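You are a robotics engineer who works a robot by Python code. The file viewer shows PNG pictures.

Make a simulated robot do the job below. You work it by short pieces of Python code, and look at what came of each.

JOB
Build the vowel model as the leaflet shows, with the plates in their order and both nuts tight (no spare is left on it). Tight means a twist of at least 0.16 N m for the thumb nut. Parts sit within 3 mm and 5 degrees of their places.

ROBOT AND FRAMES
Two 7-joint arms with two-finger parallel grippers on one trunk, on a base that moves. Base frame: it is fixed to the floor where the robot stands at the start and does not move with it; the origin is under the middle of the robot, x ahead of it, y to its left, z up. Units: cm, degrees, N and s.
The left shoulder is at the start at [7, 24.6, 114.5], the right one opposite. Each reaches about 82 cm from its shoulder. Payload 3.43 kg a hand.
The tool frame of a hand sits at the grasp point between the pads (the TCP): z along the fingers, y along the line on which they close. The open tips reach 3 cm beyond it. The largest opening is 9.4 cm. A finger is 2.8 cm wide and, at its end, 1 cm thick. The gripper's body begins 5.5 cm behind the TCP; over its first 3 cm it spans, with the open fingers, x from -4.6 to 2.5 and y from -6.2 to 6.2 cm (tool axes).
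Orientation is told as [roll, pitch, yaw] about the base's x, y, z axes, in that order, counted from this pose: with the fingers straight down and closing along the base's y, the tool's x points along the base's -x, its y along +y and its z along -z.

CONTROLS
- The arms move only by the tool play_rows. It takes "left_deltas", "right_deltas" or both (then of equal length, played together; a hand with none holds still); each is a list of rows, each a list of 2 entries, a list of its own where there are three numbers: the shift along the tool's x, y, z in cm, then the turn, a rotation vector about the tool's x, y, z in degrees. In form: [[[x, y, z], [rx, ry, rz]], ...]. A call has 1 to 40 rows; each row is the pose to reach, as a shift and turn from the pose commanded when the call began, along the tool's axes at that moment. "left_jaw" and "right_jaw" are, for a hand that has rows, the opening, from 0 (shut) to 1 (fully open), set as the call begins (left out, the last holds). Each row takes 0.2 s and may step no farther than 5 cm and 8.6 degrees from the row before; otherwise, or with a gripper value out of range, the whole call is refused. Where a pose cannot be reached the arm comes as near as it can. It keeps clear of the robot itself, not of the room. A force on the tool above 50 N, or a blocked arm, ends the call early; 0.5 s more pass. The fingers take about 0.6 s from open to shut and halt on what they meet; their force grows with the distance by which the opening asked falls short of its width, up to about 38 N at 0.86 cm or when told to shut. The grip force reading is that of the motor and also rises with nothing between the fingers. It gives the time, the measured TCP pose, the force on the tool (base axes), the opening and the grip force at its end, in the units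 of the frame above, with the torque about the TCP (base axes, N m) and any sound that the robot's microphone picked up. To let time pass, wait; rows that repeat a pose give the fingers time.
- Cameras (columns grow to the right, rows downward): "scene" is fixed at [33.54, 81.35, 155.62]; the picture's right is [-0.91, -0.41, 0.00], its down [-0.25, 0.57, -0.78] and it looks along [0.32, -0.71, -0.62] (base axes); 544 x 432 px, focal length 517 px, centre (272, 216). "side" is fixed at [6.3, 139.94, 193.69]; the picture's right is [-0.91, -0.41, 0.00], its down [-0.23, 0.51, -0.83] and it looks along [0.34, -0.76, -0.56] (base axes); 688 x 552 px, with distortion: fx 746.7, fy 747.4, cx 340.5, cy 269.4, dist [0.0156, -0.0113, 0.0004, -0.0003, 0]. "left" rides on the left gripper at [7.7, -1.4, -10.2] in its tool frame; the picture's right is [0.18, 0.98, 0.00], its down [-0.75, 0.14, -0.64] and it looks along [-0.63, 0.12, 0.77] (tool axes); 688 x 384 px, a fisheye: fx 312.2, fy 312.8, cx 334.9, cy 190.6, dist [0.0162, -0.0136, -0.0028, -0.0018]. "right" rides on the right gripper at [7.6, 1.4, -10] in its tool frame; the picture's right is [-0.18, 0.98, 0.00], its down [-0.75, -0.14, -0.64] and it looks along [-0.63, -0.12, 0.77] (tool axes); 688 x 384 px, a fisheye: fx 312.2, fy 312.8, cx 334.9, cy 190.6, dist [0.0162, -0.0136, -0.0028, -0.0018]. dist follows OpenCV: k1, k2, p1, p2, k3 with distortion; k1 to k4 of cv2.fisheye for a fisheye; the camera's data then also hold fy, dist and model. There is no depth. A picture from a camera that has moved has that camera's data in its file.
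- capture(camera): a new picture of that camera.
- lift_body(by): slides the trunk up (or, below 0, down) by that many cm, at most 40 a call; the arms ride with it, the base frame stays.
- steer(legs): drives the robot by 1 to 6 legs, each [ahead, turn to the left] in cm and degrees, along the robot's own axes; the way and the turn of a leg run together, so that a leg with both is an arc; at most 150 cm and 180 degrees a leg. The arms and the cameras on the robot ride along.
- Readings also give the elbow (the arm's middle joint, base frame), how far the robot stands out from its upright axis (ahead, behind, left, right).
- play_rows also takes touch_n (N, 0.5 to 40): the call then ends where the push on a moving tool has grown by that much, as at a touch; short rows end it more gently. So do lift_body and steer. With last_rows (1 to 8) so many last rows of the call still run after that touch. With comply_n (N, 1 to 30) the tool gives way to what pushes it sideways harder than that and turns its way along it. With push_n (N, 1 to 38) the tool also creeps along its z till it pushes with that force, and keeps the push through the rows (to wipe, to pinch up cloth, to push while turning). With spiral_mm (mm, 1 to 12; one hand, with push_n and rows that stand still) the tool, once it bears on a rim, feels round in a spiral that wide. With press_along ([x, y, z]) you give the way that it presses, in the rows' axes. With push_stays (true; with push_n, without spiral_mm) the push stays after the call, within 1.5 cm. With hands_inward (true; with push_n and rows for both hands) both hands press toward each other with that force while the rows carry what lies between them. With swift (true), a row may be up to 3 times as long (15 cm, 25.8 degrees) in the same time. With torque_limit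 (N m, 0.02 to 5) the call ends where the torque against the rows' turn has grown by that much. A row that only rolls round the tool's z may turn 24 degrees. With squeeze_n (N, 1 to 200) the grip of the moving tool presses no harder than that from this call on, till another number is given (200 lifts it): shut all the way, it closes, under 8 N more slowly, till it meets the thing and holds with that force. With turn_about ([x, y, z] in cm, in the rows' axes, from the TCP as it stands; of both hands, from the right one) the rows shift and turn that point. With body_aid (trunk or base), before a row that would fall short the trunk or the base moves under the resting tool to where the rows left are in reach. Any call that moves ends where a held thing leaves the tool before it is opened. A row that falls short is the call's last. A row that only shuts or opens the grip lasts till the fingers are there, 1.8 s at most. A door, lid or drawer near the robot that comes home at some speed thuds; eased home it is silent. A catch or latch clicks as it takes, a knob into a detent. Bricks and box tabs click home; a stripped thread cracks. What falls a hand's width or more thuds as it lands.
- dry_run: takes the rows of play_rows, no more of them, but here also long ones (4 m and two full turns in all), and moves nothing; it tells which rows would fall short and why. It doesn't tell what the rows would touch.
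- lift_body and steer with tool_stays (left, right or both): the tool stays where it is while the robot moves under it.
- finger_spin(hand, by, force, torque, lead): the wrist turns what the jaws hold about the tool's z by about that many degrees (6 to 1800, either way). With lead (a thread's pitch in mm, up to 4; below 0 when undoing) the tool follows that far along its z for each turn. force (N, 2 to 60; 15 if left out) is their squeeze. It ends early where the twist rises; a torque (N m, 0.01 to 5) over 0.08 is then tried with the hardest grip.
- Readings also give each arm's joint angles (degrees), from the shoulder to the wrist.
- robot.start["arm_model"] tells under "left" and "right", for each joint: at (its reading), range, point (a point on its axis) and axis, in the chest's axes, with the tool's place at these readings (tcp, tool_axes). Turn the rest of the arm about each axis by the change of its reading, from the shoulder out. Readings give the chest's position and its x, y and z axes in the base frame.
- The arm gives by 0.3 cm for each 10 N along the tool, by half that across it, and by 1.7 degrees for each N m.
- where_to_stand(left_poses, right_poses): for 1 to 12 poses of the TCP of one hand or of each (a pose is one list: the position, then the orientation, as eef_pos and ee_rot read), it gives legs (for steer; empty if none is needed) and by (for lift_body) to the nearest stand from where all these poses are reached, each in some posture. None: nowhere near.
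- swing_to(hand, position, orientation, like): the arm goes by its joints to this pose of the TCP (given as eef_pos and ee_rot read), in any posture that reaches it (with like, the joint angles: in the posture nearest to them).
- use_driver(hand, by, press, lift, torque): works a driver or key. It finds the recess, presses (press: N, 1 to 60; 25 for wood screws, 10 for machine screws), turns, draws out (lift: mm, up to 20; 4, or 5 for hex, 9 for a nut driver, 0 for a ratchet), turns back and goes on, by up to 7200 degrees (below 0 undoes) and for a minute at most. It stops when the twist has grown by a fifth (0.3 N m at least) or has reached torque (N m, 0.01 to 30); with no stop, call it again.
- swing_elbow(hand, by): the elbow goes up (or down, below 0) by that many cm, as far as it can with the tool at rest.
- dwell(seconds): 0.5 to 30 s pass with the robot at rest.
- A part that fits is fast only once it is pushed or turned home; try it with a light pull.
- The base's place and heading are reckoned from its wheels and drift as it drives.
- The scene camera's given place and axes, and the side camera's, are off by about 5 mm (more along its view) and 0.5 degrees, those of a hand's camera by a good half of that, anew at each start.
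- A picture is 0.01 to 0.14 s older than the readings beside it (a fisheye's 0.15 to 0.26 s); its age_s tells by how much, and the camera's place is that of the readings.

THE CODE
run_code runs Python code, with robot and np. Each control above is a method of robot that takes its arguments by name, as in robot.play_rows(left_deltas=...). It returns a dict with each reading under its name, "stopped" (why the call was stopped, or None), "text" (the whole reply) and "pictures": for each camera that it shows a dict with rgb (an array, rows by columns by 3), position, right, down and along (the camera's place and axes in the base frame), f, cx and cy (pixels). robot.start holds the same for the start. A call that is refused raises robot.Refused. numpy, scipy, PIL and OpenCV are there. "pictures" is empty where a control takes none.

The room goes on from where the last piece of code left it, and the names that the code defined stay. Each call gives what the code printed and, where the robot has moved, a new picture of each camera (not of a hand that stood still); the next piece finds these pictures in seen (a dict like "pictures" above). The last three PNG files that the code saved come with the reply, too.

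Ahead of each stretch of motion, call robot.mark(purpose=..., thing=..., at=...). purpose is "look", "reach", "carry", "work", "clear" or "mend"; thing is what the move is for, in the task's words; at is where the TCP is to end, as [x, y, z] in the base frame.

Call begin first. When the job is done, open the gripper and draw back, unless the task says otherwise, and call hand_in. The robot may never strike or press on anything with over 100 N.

Request:
begin()

```text
The code runs in /workdir/runs/start0.
time_s: 0.0
left_eef_pos: [47.31, 5.98, 120.63]
left_ee_rot: [0.0, 0.0, 0.0]
left_force: [0.9, -0.2, -0.4]
left_torque: [0.0, 0.0, 0.03]
left_gripper_width: 9.37
left_finger_force: 0.0
left_joint angles: [147.6, 15.1, 54.7, 82.4, 0.1, -107.9, 82.8]
left_elbow: [23.82, 29.63, 137.85]
right_eef_pos: [37.15, -28.85, 111.61]
right_ee_rot: [0.1, 0.0, 0.1]
right_force: [-0.2, -0.2, 0.0]
right_torque: [-0.01, -0.02, 0.03]
right_gripper_width: 9.4
right_finger_force: 0.1
right_joint angles: [169.6, 66.2, 33.7, 124.7, -20.4, -114.4, 82.6]
right_elbow: [11.56, -50.39, 127.0]
trunk travel left (down, up): [-72.5, 11.5]
robot x, y, heading: [0.1, 0.32, -0.3]
stands out: [52.7, 27.2, 37.6, 58.3]
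chest position: [0.03, -0.01, 114.55]
chest axes: [[1.0, 0.0, -0.0001], [0.0, 1.0, 0.0001], [0.0001, -0.0001, 1.0]]
at 0 s; pictures: scene, right, left, side
```

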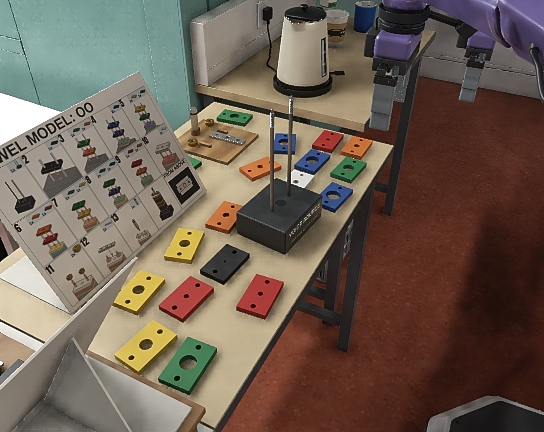

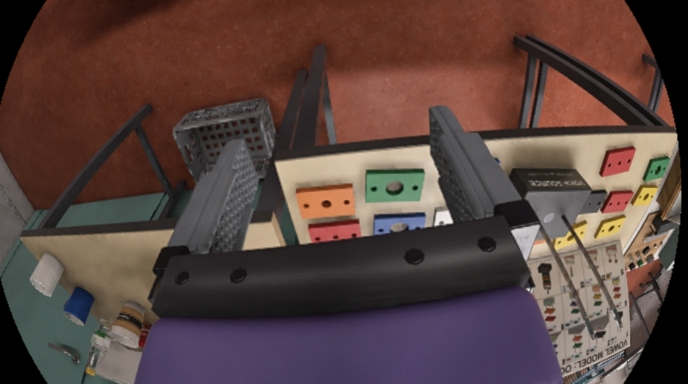

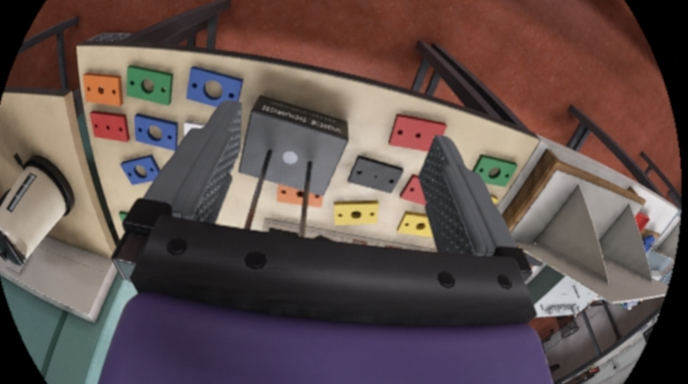

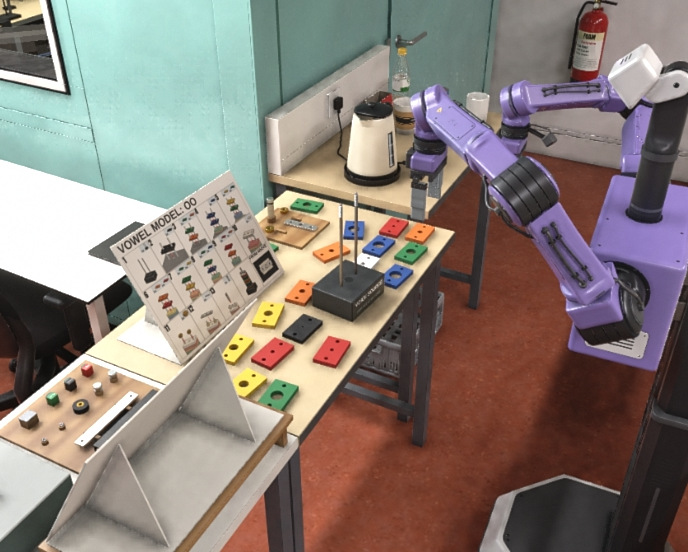

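```python
from PIL import Image
import cv2, os
print(robot.start.keys())
P=robot.start['pictures']
for k,v in P.items():
    print(k,{a:(b if a!='rgb' else b.shape) for a,b in v.items()})
def crop(p,box,s,name):
    im=Image.fromarray(p['rgb'] if isinstance(p,dict) else p).crop(box)
    im=im.resize((int(im.width*s),int(im.height*s)),Image.LANCZOS); im.save(name); return im
crop(P['scene'],(0,60,220,320),5,'a.png')
crop(P['side'],(100,160,300,370),5,'b.png')
crop(P['scene'],(100,80,400,400),4,'c.png')
print(robot.start['arm_model'])
```

```text
dict_keys(['stopped', 'text', 'time_s', 'left_eef_pos', 'left_ee_rot', 'left_force', 'left_torque', 'left_gripper_width', 'left_finger_force', 'left_joint angles', 'left_elbow', 'right_eef_pos', 'right_ee_rot', 'right_force', 'right_torque', 'right_gripper_width', 'right_finger_force', 'right_joint angles', 'right_elbow', 'trunk travel left (down, up)', 'robot x, y, heading', 'stands out', 'chest position', 'chest axes', 'pictures', 'arm_model'])
scene {'position': array([ 33.54,  81.35, 155.62]), 'right': array([-0.9126, -0.4088,  0.    ]), 'down': array([-0.2541,  0.5673, -0.7834]), 'along': array([ 0.3202, -0.7149, -0.6216]), 'f': 516.8, 'cx': 272.0, 'cy': 216.0, 'age_s': 0.077, 'rgb': (432, 544, 3)}
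right {'position': array([ 29.56, -27.34, 121.63]), 'right': array([ 1.816e-01,  9.834e-01, -6.000e-04]), 'down': array([ 0.7539, -0.1388,  0.6422]), 'along': array([ 0.6315, -0.117 , -0.7666]), 'f': 312.2, 'cx': 334.9, 'cy': 190.6, 'fy': 312.8, 'dist': array([ 0.0162, -0.0136, -0.0028, -0.0018]), 'model': 'fisheye', 'age_s': 0.208, 'rgb': (384, 688, 3)}
left {'position': array([ 39.4 ,   4.45, 130.62]), 'right': array([-1.830e-01,  9.831e-01,  3.000e-04]), 'down': array([0.7539, 0.1402, 0.6418]), 'along': array([ 0.6308,  0.1177, -0.7669]), 'f': 312.2, 'cx': 334.9, 'cy': 190.6, 'fy': 312.8, 'dist': array([ 0.0162, -0.0136, -0.0028, -0.0018]), 'model': 'fisheye', 'age_s': 0.211, 'rgb': (384, 688, 3)}
side {'position': array([  6.3 , 139.94, 193.69]), 'right': array([-0.9127, -0.4086,  0.    ]), 'down': array([-0.2275,  0.5081, -0.8307]), 'along': array([ 0.3395, -0.7582, -0.5567]), 'f': 746.7, 'cx': 340.5, 'cy': 269.4, 'fy': 747.4, 'dist': array([ 0.0156, -0.0113,  0.0004, -0.0003,  0.    ]), 'model': 'radial', 'age_s': 0.098, 'rgb': (552, 688, 3)}
{'left': {'at': [147.63, 15.08, 54.74, 82.35, 0.11, -107.86, 82.82], 'range': [[-66.0, 170.0], [-23.0, 147.0], [-147.0, 147.0], [2.0, 144.0], [-164.0, 164.0], [-164.0, 164.0], [-172.0, 172.0]], 'point': [[6.99, 17.72, 0.01], [6.99, 24.64, 0.0], [11.48, 26.9, 7.09], [23.73, 29.84, 23.23], [32.13, 22.92, 25.47], [47.25, 5.94, 25.02], [47.25, 5.94, 19.52]], 'axis': [[0.0, -1.0, 0.0001], [-0.8447, 0.0001, 0.5353], [-0.5168, -0.2603, -0.8156], [0.6093, 0.5574, -0.564], [-0.6648, 0.7468, 0.0197], [-0.8594, -0.1085, 0.4997], [-0.0006, 0.0002, 1.0]], 'slides': [False, False, False, False, False, False, False], 'tcp': [47.26, 5.94, 6.02], 'tool_axes': [[-1.0, -0.0003, -0.0006], [-0.0003, 1.0, -0.0002], [0.0006, -0.0002, -1.0]]}, 'right':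 {'at': [169.6, 66.18, 33.68, 124.66, -20.42, -114.43, 82.63], 'range': [[-66.0, 170.0], [-23.0, 147.0], [-147.0, 147.0], [2.0, 144.0], [-164.0, 164.0], [-164.0, 164.0], [-172.0, 172.0]], 'point': [[6.99, -17.69, 0.01], [6.99, -24.61, 0.01], [7.62, -32.56, 3.46], [11.79, -50.44, 12.55], [21.08, -44.75, 14.76], [37.16, -28.73, 16.15], [37.16, -28.72, 10.65]], 'axis': [[0.0, -1.0, 0.0001], [0.9836, 0.0, -0.1804], [0.0729, -0.9148, 0.3973], [-0.4081, 0.3361, 0.8488], [0.7071, 0.7045, 0.061], [0.8594, -0.1093, -0.4996], [0.0008, 0.0007, -1.0]], 'slides': [False, False, False, False, False, False, False], 'tcp': [37.17, -28.72, -2.85], 'tool_axes': [[-1.0, -0.0016, -0.0008], [-0.0016, 1.0, 0.0007], [0.0008, 0.0007, -1.0]]}}
at 0 s; pictures: a.png, b.png, c.png
```

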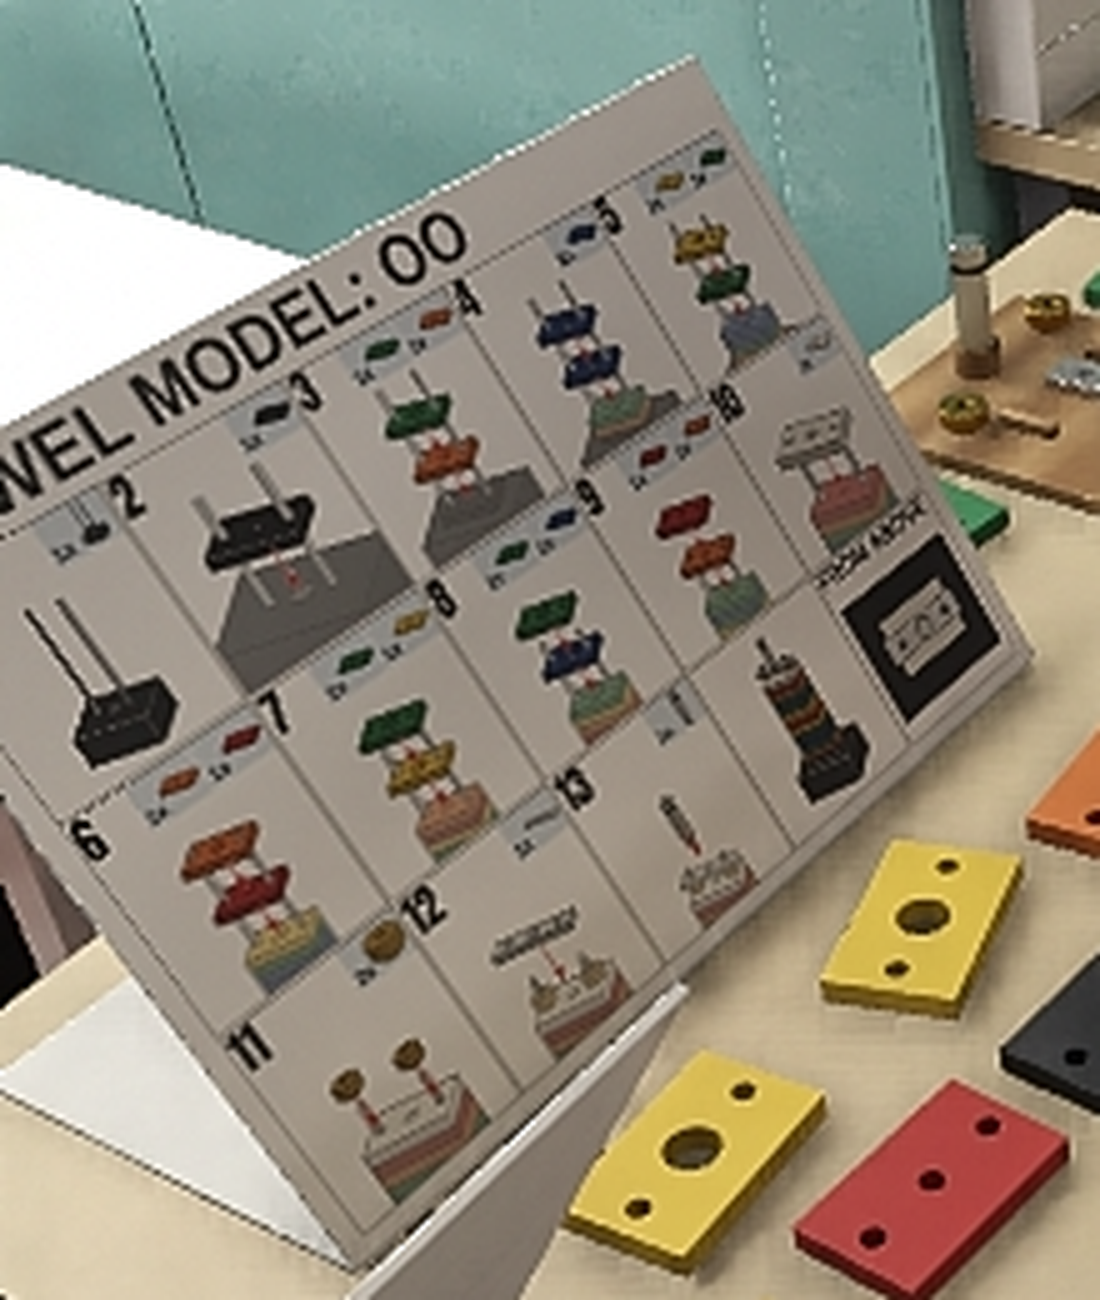

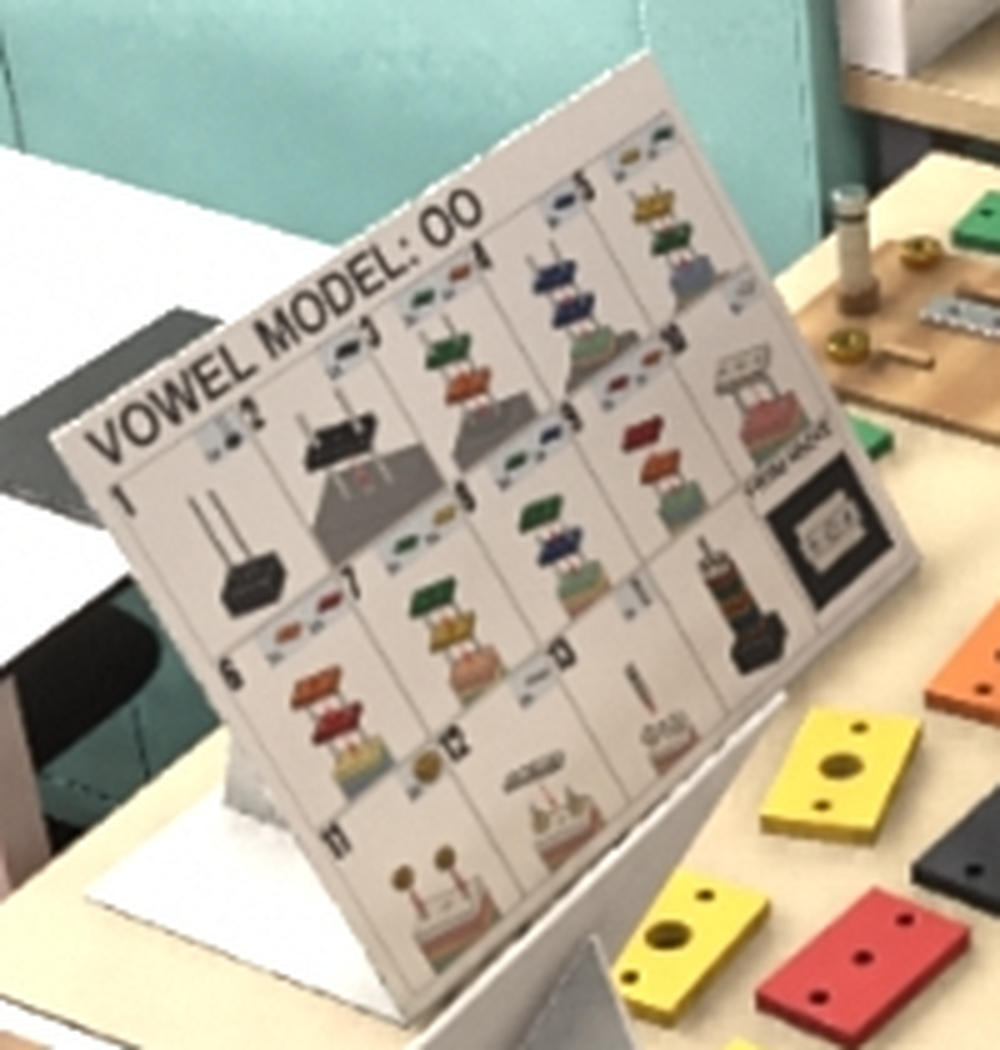

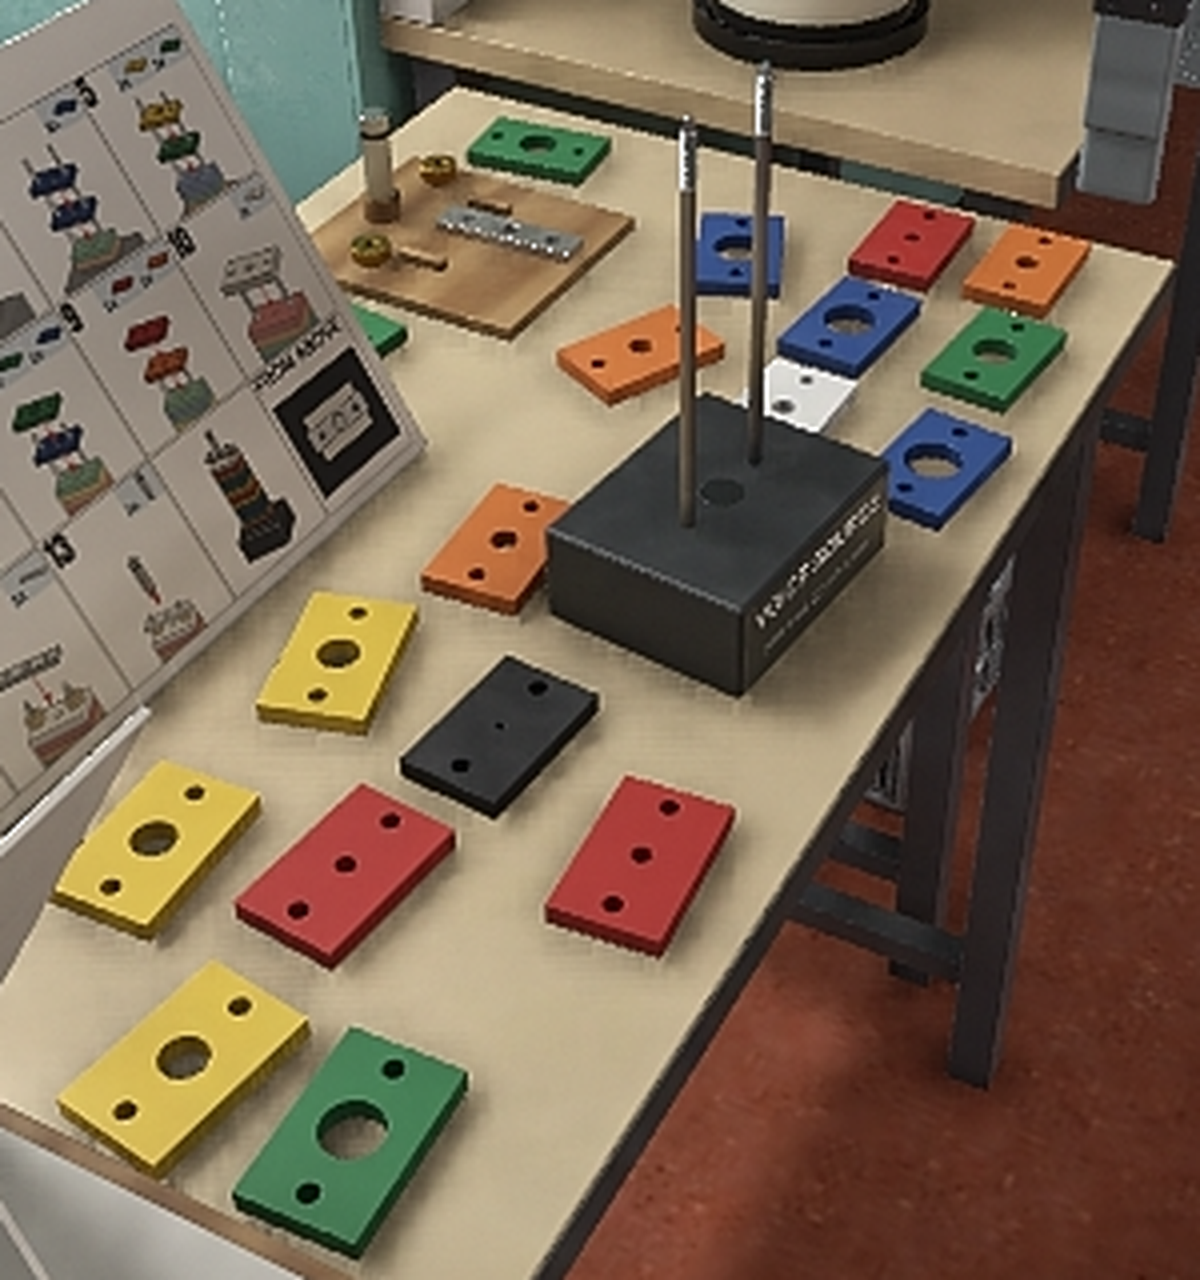

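```python
from scipy.spatial.transform import Rotation as Rot
from scipy.optimize import least_squares
def camR(c): 
    R=np.array([c['right'],c['down'],c['along']],float)
    u,s,vt=np.linalg.svd(R); return u@vt
def proj(c,X):
    X=np.atleast_2d(np.array(X,float)); Y=(X-c['position'])@camR(c).T
    f=c['f']; fy=c.get('fy',f); m=c.get('model')
    if m=='fisheye':
        r=np.hypot(Y[:,0],Y[:,1]); th=np.arctan2(r,Y[:,2]); k=c['dist']
        td=th*(1+k[0]*th**2+k[1]*th**4+k[2]*th**6+k[3]*th**8); r=np.maximum(r,1e-9)
        return np.c_[f*td*Y[:,0]/r+c['cx'],fy*td*Y[:,1]/r+c['cy']]
    x=Y[:,0]/Y[:,2]; y=Y[:,1]/Y[:,2]
    if m=='radial':
        k1,k2,p1,p2,k3=c['dist']; r2=x*x+y*y; d=1+k1*r2+k2*r2**2+k3*r2**3
        x,y=x*d+2*p1*x*y+p2*(r2+2*x*x), y*d+p1*(r2+2*y*y)+2*p2*x*y
    return np.c_[f*x+c['cx'],fy*y+c['cy']]
def ray(c,uv):
    uv=np.atleast_2d(np.array(uv,float)); f=c['f']; fy=c.get('fy',f); m=c.get('model')
    x=(uv[:,0]-c['cx'])/f; y=(uv[:,1]-c['cy'])/fy
    if m=='fisheye':
        td=np.hypot(x,y); th=td.copy(); k=c['dist']
        for i in range(20):
            g=th*(1+k[0]*th**2+k[1]*th**4+k[2]*th**6+k[3]*th**8)-td
            th-=g/(1+3*k[0]*th**2+5*k[1]*th**4+7*k[2]*th**6+9*k[3]*th**8)
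        td=np.maximum(td,1e-9); D=np.c_[np.sin(th)*x/td,np.sin(th)*y/td,np.cos(th)]
    else:
        if m=='radial':
            k1,k2,p1,p2,k3=c['dist']; x0,y0=x.copy(),y.copy()
            for i in range(10):
                r2=x*x+y*y; d=1+k1*r2+k2*r2**2+k3*r2**3
                x,y=(x0-2*p1*x*y-p2*(r2+2*x*x))/d,(y0-p1*(r2+2*y*y)-2*p2*x*y)/d
        D=np.c_[x,y,np.ones_like(x)]
    D=D@camR(c); return D/np.linalg.norm(D,axis=1,keepdims=True)
def onz(c,uv,z):
    D=ray(c,uv); t=(z-c['position'][2])/D[:,2]; return c['position']+D*t[:,None]
def tri(obs):
    A=np.zeros((3,3)); b=np.zeros(3)
    for c,uv in obs:
        d=ray(c,uv)[0]; M=np.eye(3)-np.outer(d,d); A+=M; b+=M@c['position']
    X=np.linalg.solve(A,b)
    return X,[np.round(proj(c,X)[0]-uv,1) for c,uv in obs]
def avgcap(name,n=6):
    L=[robot.capture(camera=name)['pictures'][name] for i in range(n)]
    c=dict(L[-1]); c['rgb']=np.mean([l['rgb'].astype(float) for l in L],0).round().astype(np.uint8); return c
S0={k:avgcap(k) for k in ['scene','side','left','right']}
for k in S0: print(k,S0[k]['position'], np.abs(S0[k]['rgb'].astype(float)-P[k]['rgb']).mean())
crop(S0['left'],(60,30,380,260),4,'a.png')
crop(S0['left'],(300,60,600,280),4,'b.png')
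crop(S0['right'],(500,110,688,384),5,'c.png')
```

```text
scene [ 33.54  81.35 155.62] 0.637432200889615
side [  6.3  139.94 193.69] 0.7841517104819683
left [ 39.4    4.45 130.62] 1.7498675205910852
right [ 29.56 -27.34 121.63] 3.1884853944605944
at 0 s; pictures: a.png, b.png, c.png
```

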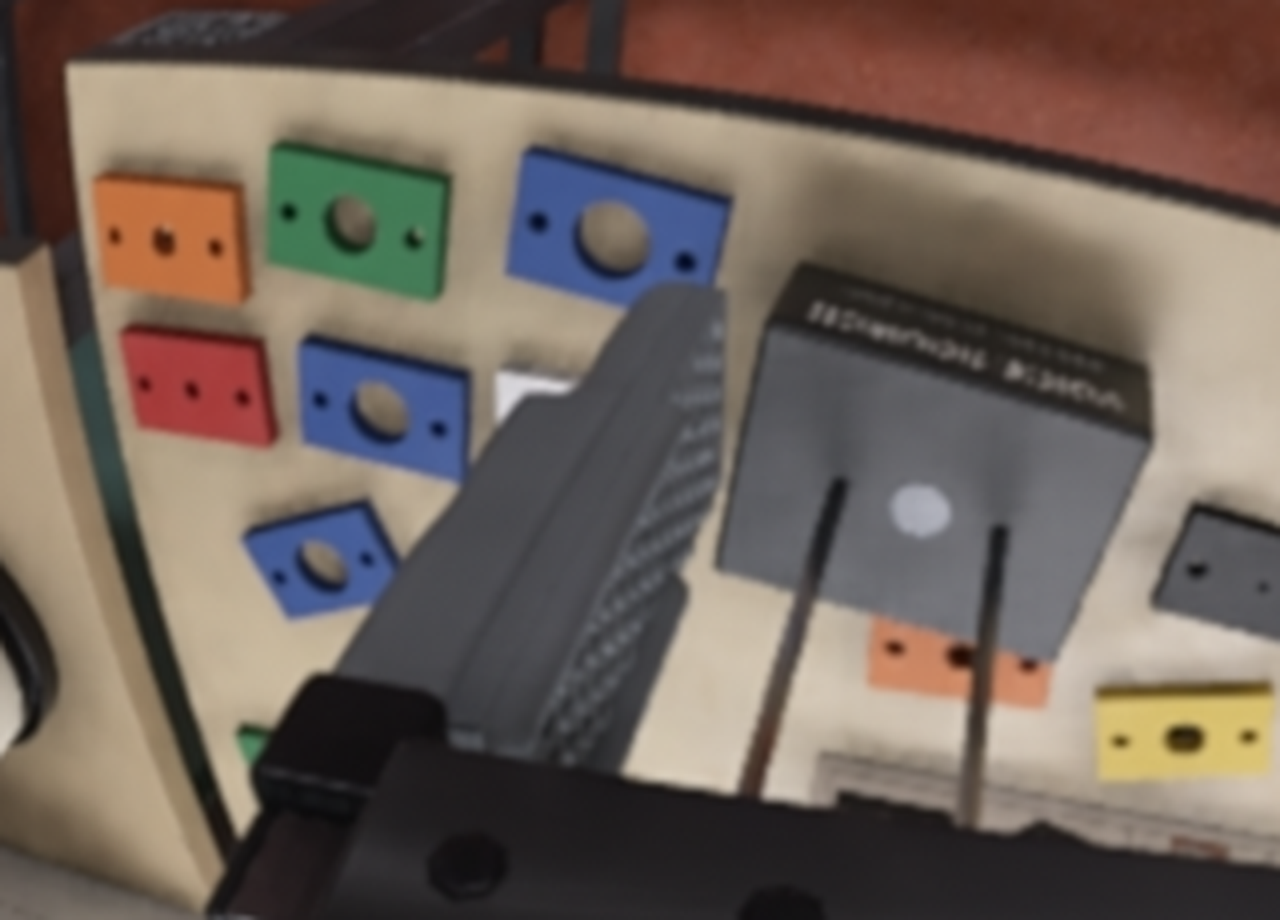

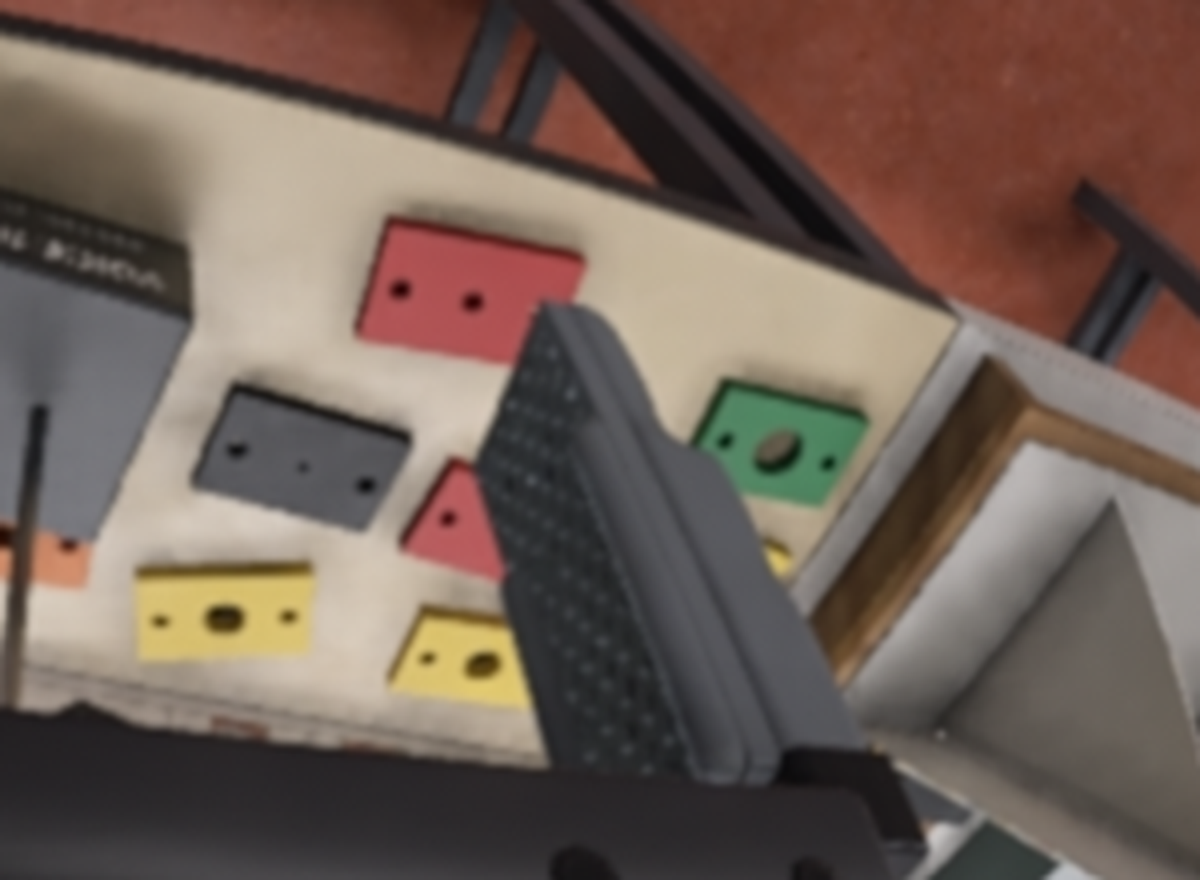

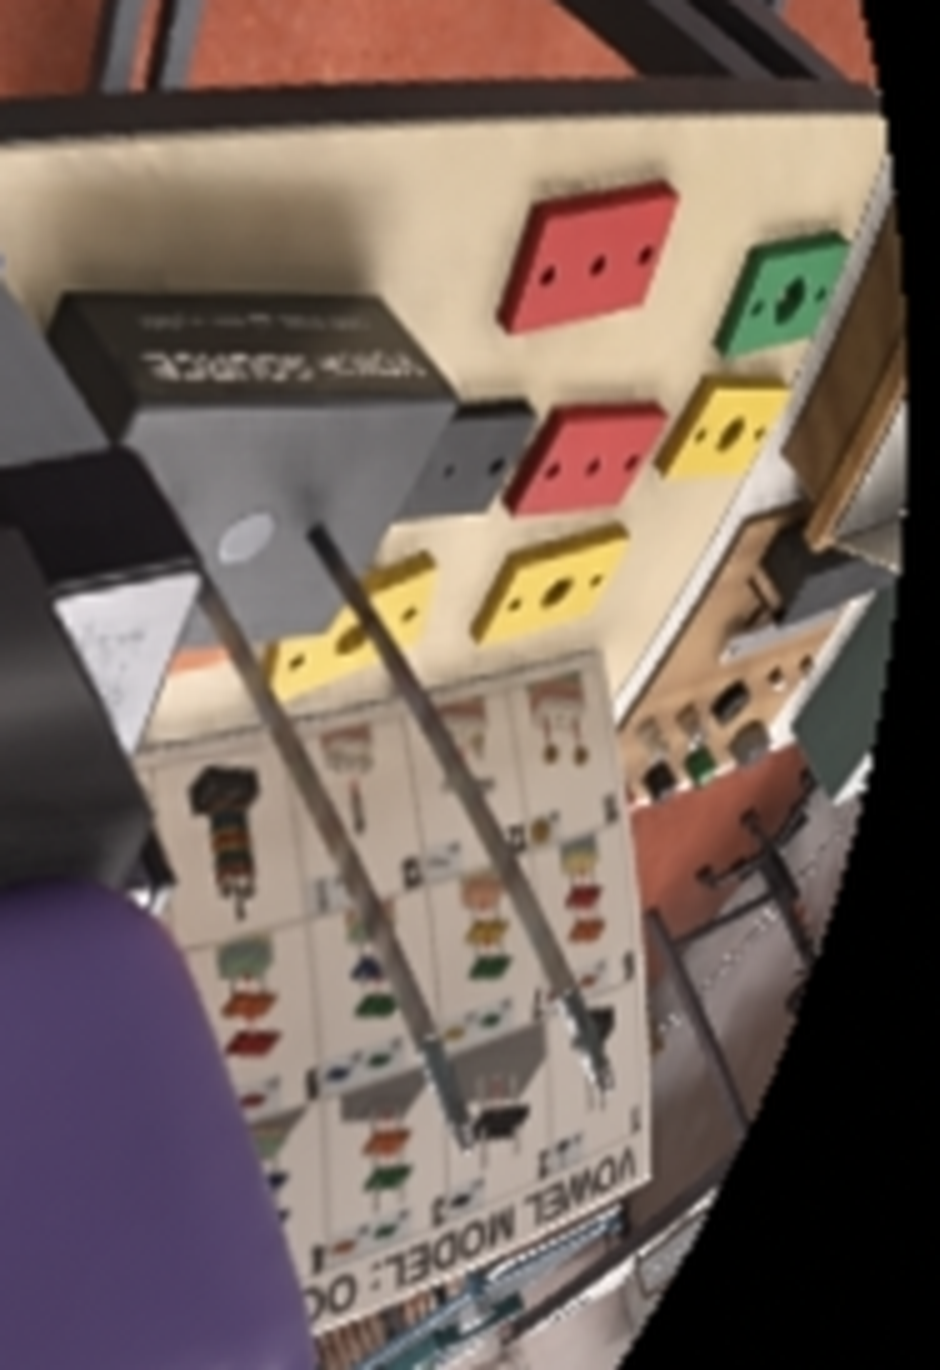

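```python
def cv(x0,y0,s): return lambda X,Y:np.array([x0+X/s-0.5,y0+Y/s-0.5])
sc=cv(100,80,4); la=cv(60,30,4); lb=cv(300,60,4); rc=cv(500,110,5)
Sc,Sd,Lf,Rt=S0['scene'],S0['side'],S0['left'],S0['right']
pts={
'R1a':[(Sc,sc(668,807)),(Lf,lb(401,290)),(Rt,rc(547,275))],
'R1c':[(Sc,sc(641,854)),(Lf,lb(473,301)),(Rt,rc(598,265))],
'Kc':[(Sc,sc(499,726)),(Lf,lb(303,467)),(Rt,rc(449,470))],
'Ka':[(Sc,sc(538,687)),(Lf,lb(237,450))],
'Kb':[(Sc,sc(460,765)),(Lf,lb(366,485)),(Rt,rc(496,466))],
'Oa':[(Sc,sc(1045,241)),(Lf,la(115,236))],
'Ob':[(Sc,sc(1008,286)),(Lf,la(215,246))],
'G1a':[(Sc,sc(393,1070)),(Lf,lb(725,440)),(Rt,rc(756,307))],
'G1b':[(Sc,sc(308,1193)),(Lf,lb(827,463)),(Rt,rc(820,295))],
'basec':[(Sc,sc(722,491)),(Lf,la(920,510)),(Rt,rc(246,537))],
'rodLb':[(Sc,sc(688,524)),(Lf,la(998,527)),(Rt,rc(316,531))],
'rodRb':[(Sc,sc(754,461)),(Lf,la(840,481))],
'rodLt':[(Sc,sc(688,117)),(Rt,rc(602,1090))],
'rodRt':[(Sc,sc(765,63)),(Rt,rc(468,1148))],
'corner':[(Sc,sc(1173,262)),(Lf,la(67,64))],
'bcorn':[(Sc,sc(741,608)),(Lf,la(1151,437)),(Rt,rc(456,401))],
'bcorn0':[(Sc,sc(740,695)),(Lf,la(1146,366)),(Rt,rc(380,296))],
}
for k,o in pts.items():
    X,e=tri(o); print(k,X.round(2),e)
```

```text
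R1a [62.32 19.41 85.52] [array([0.4, 1.1]), array([-1.9,  1.1]), array([ 1. , -0.3])]
R1c [62.21 22.62 85.53] [array([0.5, 1.1]), array([-1.9,  1.3]), array([ 1. , -0.5])]
Kc [72.11 17.83 85.54] [array([0.7, 1.2]), array([-1.3,  1.2]), array([ 0.6, -0. ])]
Ka [71.5  14.72 85.85] [array([0.9, 0.9]), array([-0.4,  1.3])]
Kb [72.54 20.99 85.54] [array([0.6, 1.2]), array([-1.3,  1.1]), array([ 0.6, -0. ])]
Oa [ 60.69 -37.24  86.37] [array([1. , 0.8]), array([-0.4,  1.8])]
Ob [ 61.3  -31.34  85.99] [array([1.2, 1. ]), array([-0.5,  2.3])]
G1a [66.51 37.64 85.41] [array([0.3, 1. ]), array([-1.7,  0.6]), array([ 0.9, -0.2])]
G1b [66.58 44.08 85.44] [array([0.1, 0.9]), array([-1.8,  0.6]), array([ 1. , -0.4])]
basec [67.08  2.22 90.8 ] [array([0.3, 1.1]), array([-1.6,  1.2]), array([ 0.8, -0.1])]
rodLb [67.49  5.41 90.77] [array([0.8, 1.1]), array([-1.1,  1.9]), array([ 0.4, -0.4])]
rodRb [66.35 -0.78 90.92] [array([1.2, 1.2]), array([-0.6,  2.2])]
rodLt [ 67.7    5.11 113.29] [array([0.4, 1.5]), array([-0.2,  1.9])]
rodRt [ 66.57  -1.06 113.42] [array([0.4, 1.5]), array([-0.2,  2.2])]
corner [ 52.51 -39.67  85.49] [array([1.3, 0.6]), array([-0.2,  2. ])]
bcorn [62.53 10.31 90.64] [array([0.5, 1.2]), array([-2.1,  1.9]), array([ 1. , -0.7])]
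bcorn0 [62.41 10.38 85.05] [array([0.8, 1. ]), array([-1.3,  1.6]), array([ 0.6, -0.3])]
at 0 s; pictures: none, as the robot has not moved
```

```python
def warp(c,O,U,V,w,h,interp=cv2.INTER_CUBIC):
    ii,jj=np.meshgrid(np.arange(w),np.arange(h))
    X=np.array(O,float)+ii.reshape(-1,1)*np.array(U,float)+jj.reshape(-1,1)*np.array(V,float)
    uv=proj(c,X).astype(np.float32)
    return cv2.remap(c['rgb'],uv[:,0].reshape(h,w),uv[:,1].reshape(h,w),interp)
def ortho(c,z,xr,yr,ppc,grid=5,name=None):
    # up = +x, left = +y
    w=int((yr[1]-yr[0])*ppc); h=int((xr[1]-xr[0])*ppc)
    im=warp(c,[xr[1],yr[1],z],[0,-1/ppc,0],[-1/ppc,0,0],w,h).copy()
    if grid:
        for x in np.arange(np.ceil(xr[0]/grid)*grid,xr[1],grid):
            j=int(round((xr[1]-x)*ppc)); cv2.line(im,(0,j),(12,j),(255,255,0),1); cv2.putText(im,'%g'%x,(14,j+4),0,0.4,(0,255,255),1)
            for y in np.arange(np.ceil(yr[0]/grid)*grid,yr[1],grid):
                i=int(round((yr[1]-y)*ppc)); cv2.drawMarker(im,(i,j),(0,255,255),cv2.MARKER_CROSS,5,1)
        for y in np.arange(np.ceil(yr[0]/grid)*grid,yr[1],grid):
            i=int(round((yr[1]-y)*ppc)); cv2.putText(im,'%g'%y,(i-10,12),0,0.4,(0,255,255),1)
    if name: Image.fromarray(im).save(name)
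    return im
ortho(Sc,85.6,(48,112),(-48,52),14,name='a.png')
ortho(Sd,85.6,(48,112),(-48,52),14,name='b.png')
# leaflet by homography from side corners
q=np.float32([cv(100,160,5)(*p) for p in [(50,437),(648,48),(922,565),(408,1025)]])
H=cv2.getPerspectiveTransform(q,np.float32([[0,0],[1400,0],[1400,1000],[0,1000]]))
Image.fromarray(cv2.warpPerspective(Sd['rgb'],H,(1400,1000),flags=cv2.INTER_LANCZOS4)).save('c.png')
```

```text
at 0 s; pictures: a.png, b.png, c.png
```

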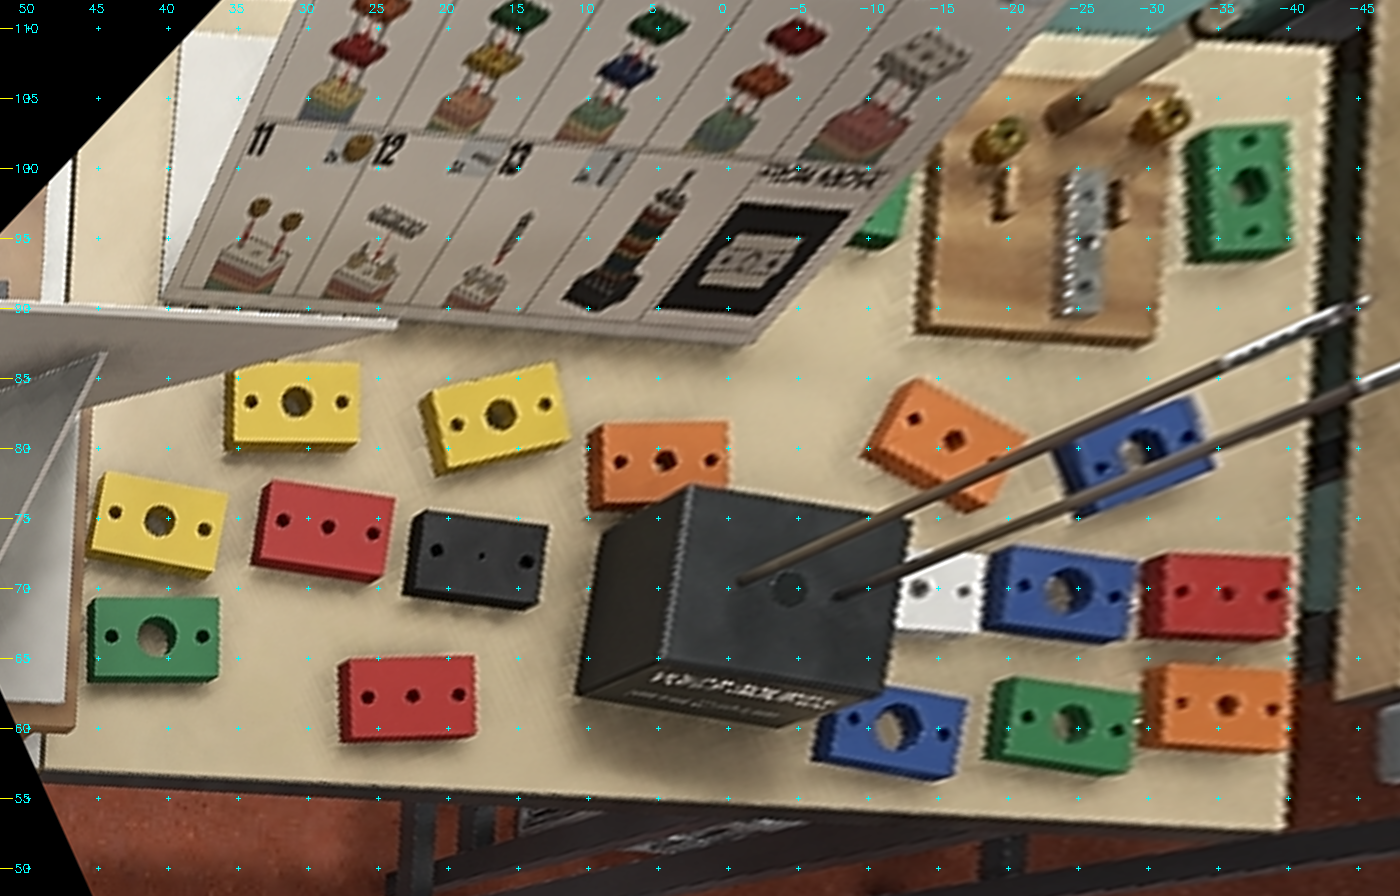

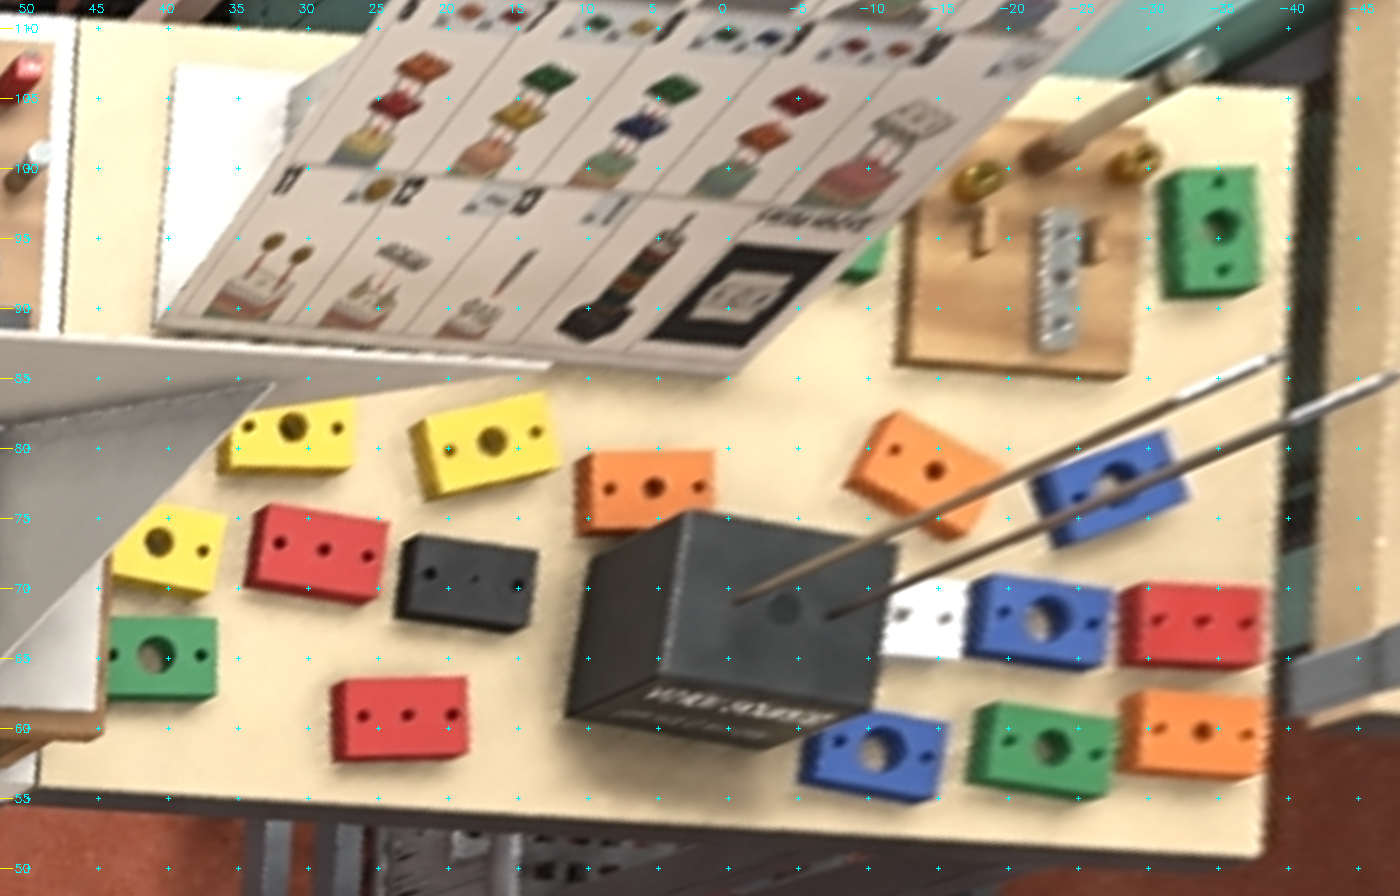

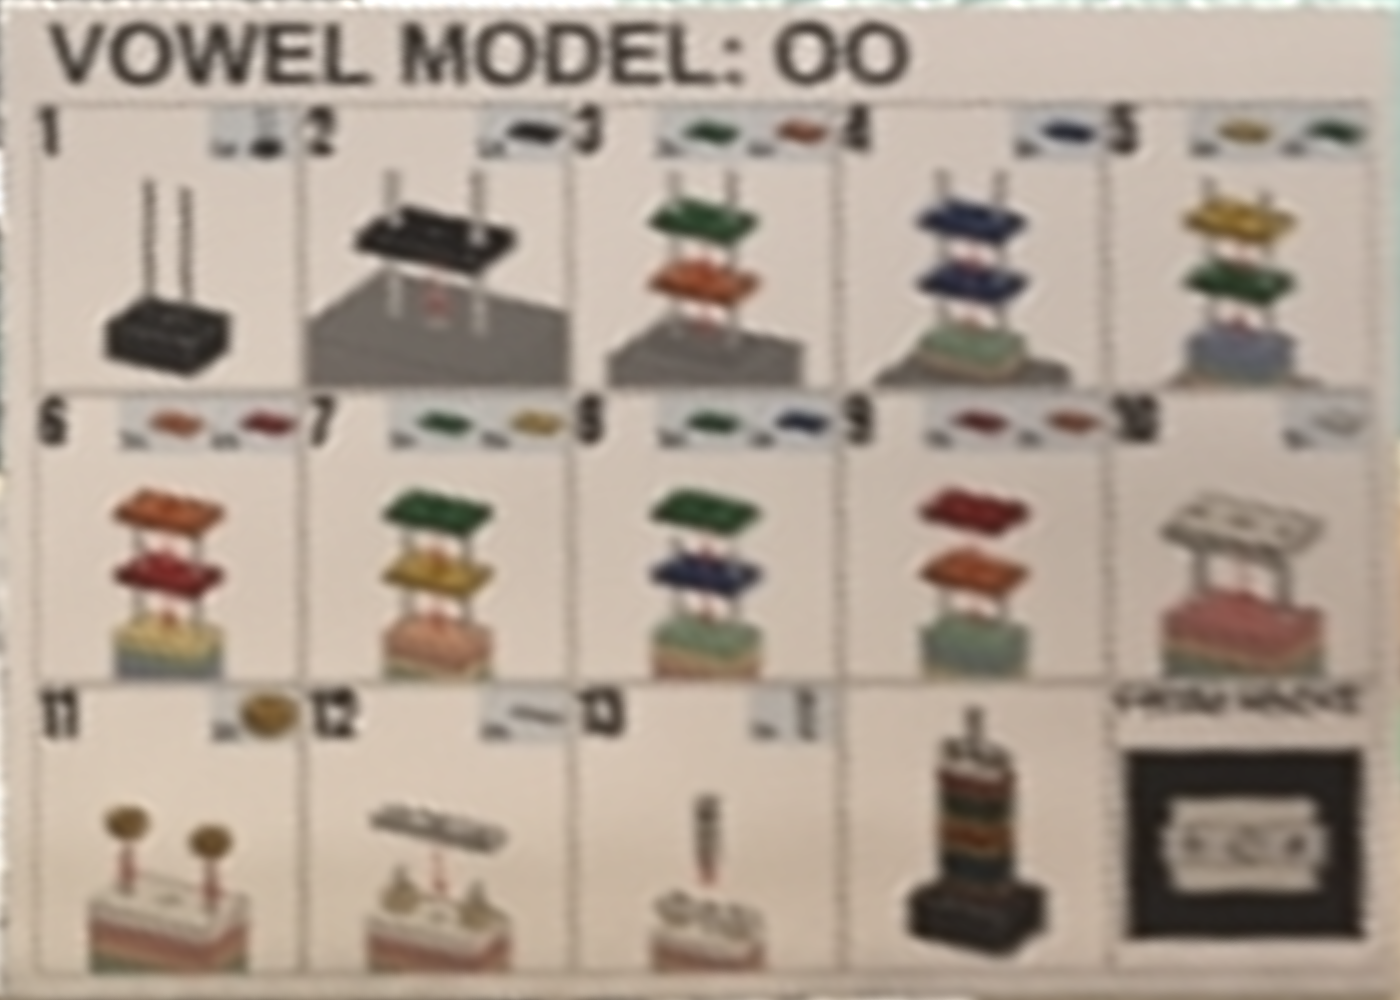

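```python
crop(Sd,(390,60,590,240),6,'a.png')
crop(Sc,(340,0,544,140),6,'b.png')
crop(Sc,(165,90,275,180),11,'c.png')
```

```text
at 0 s; pictures: a.png, b.png, c.png
```

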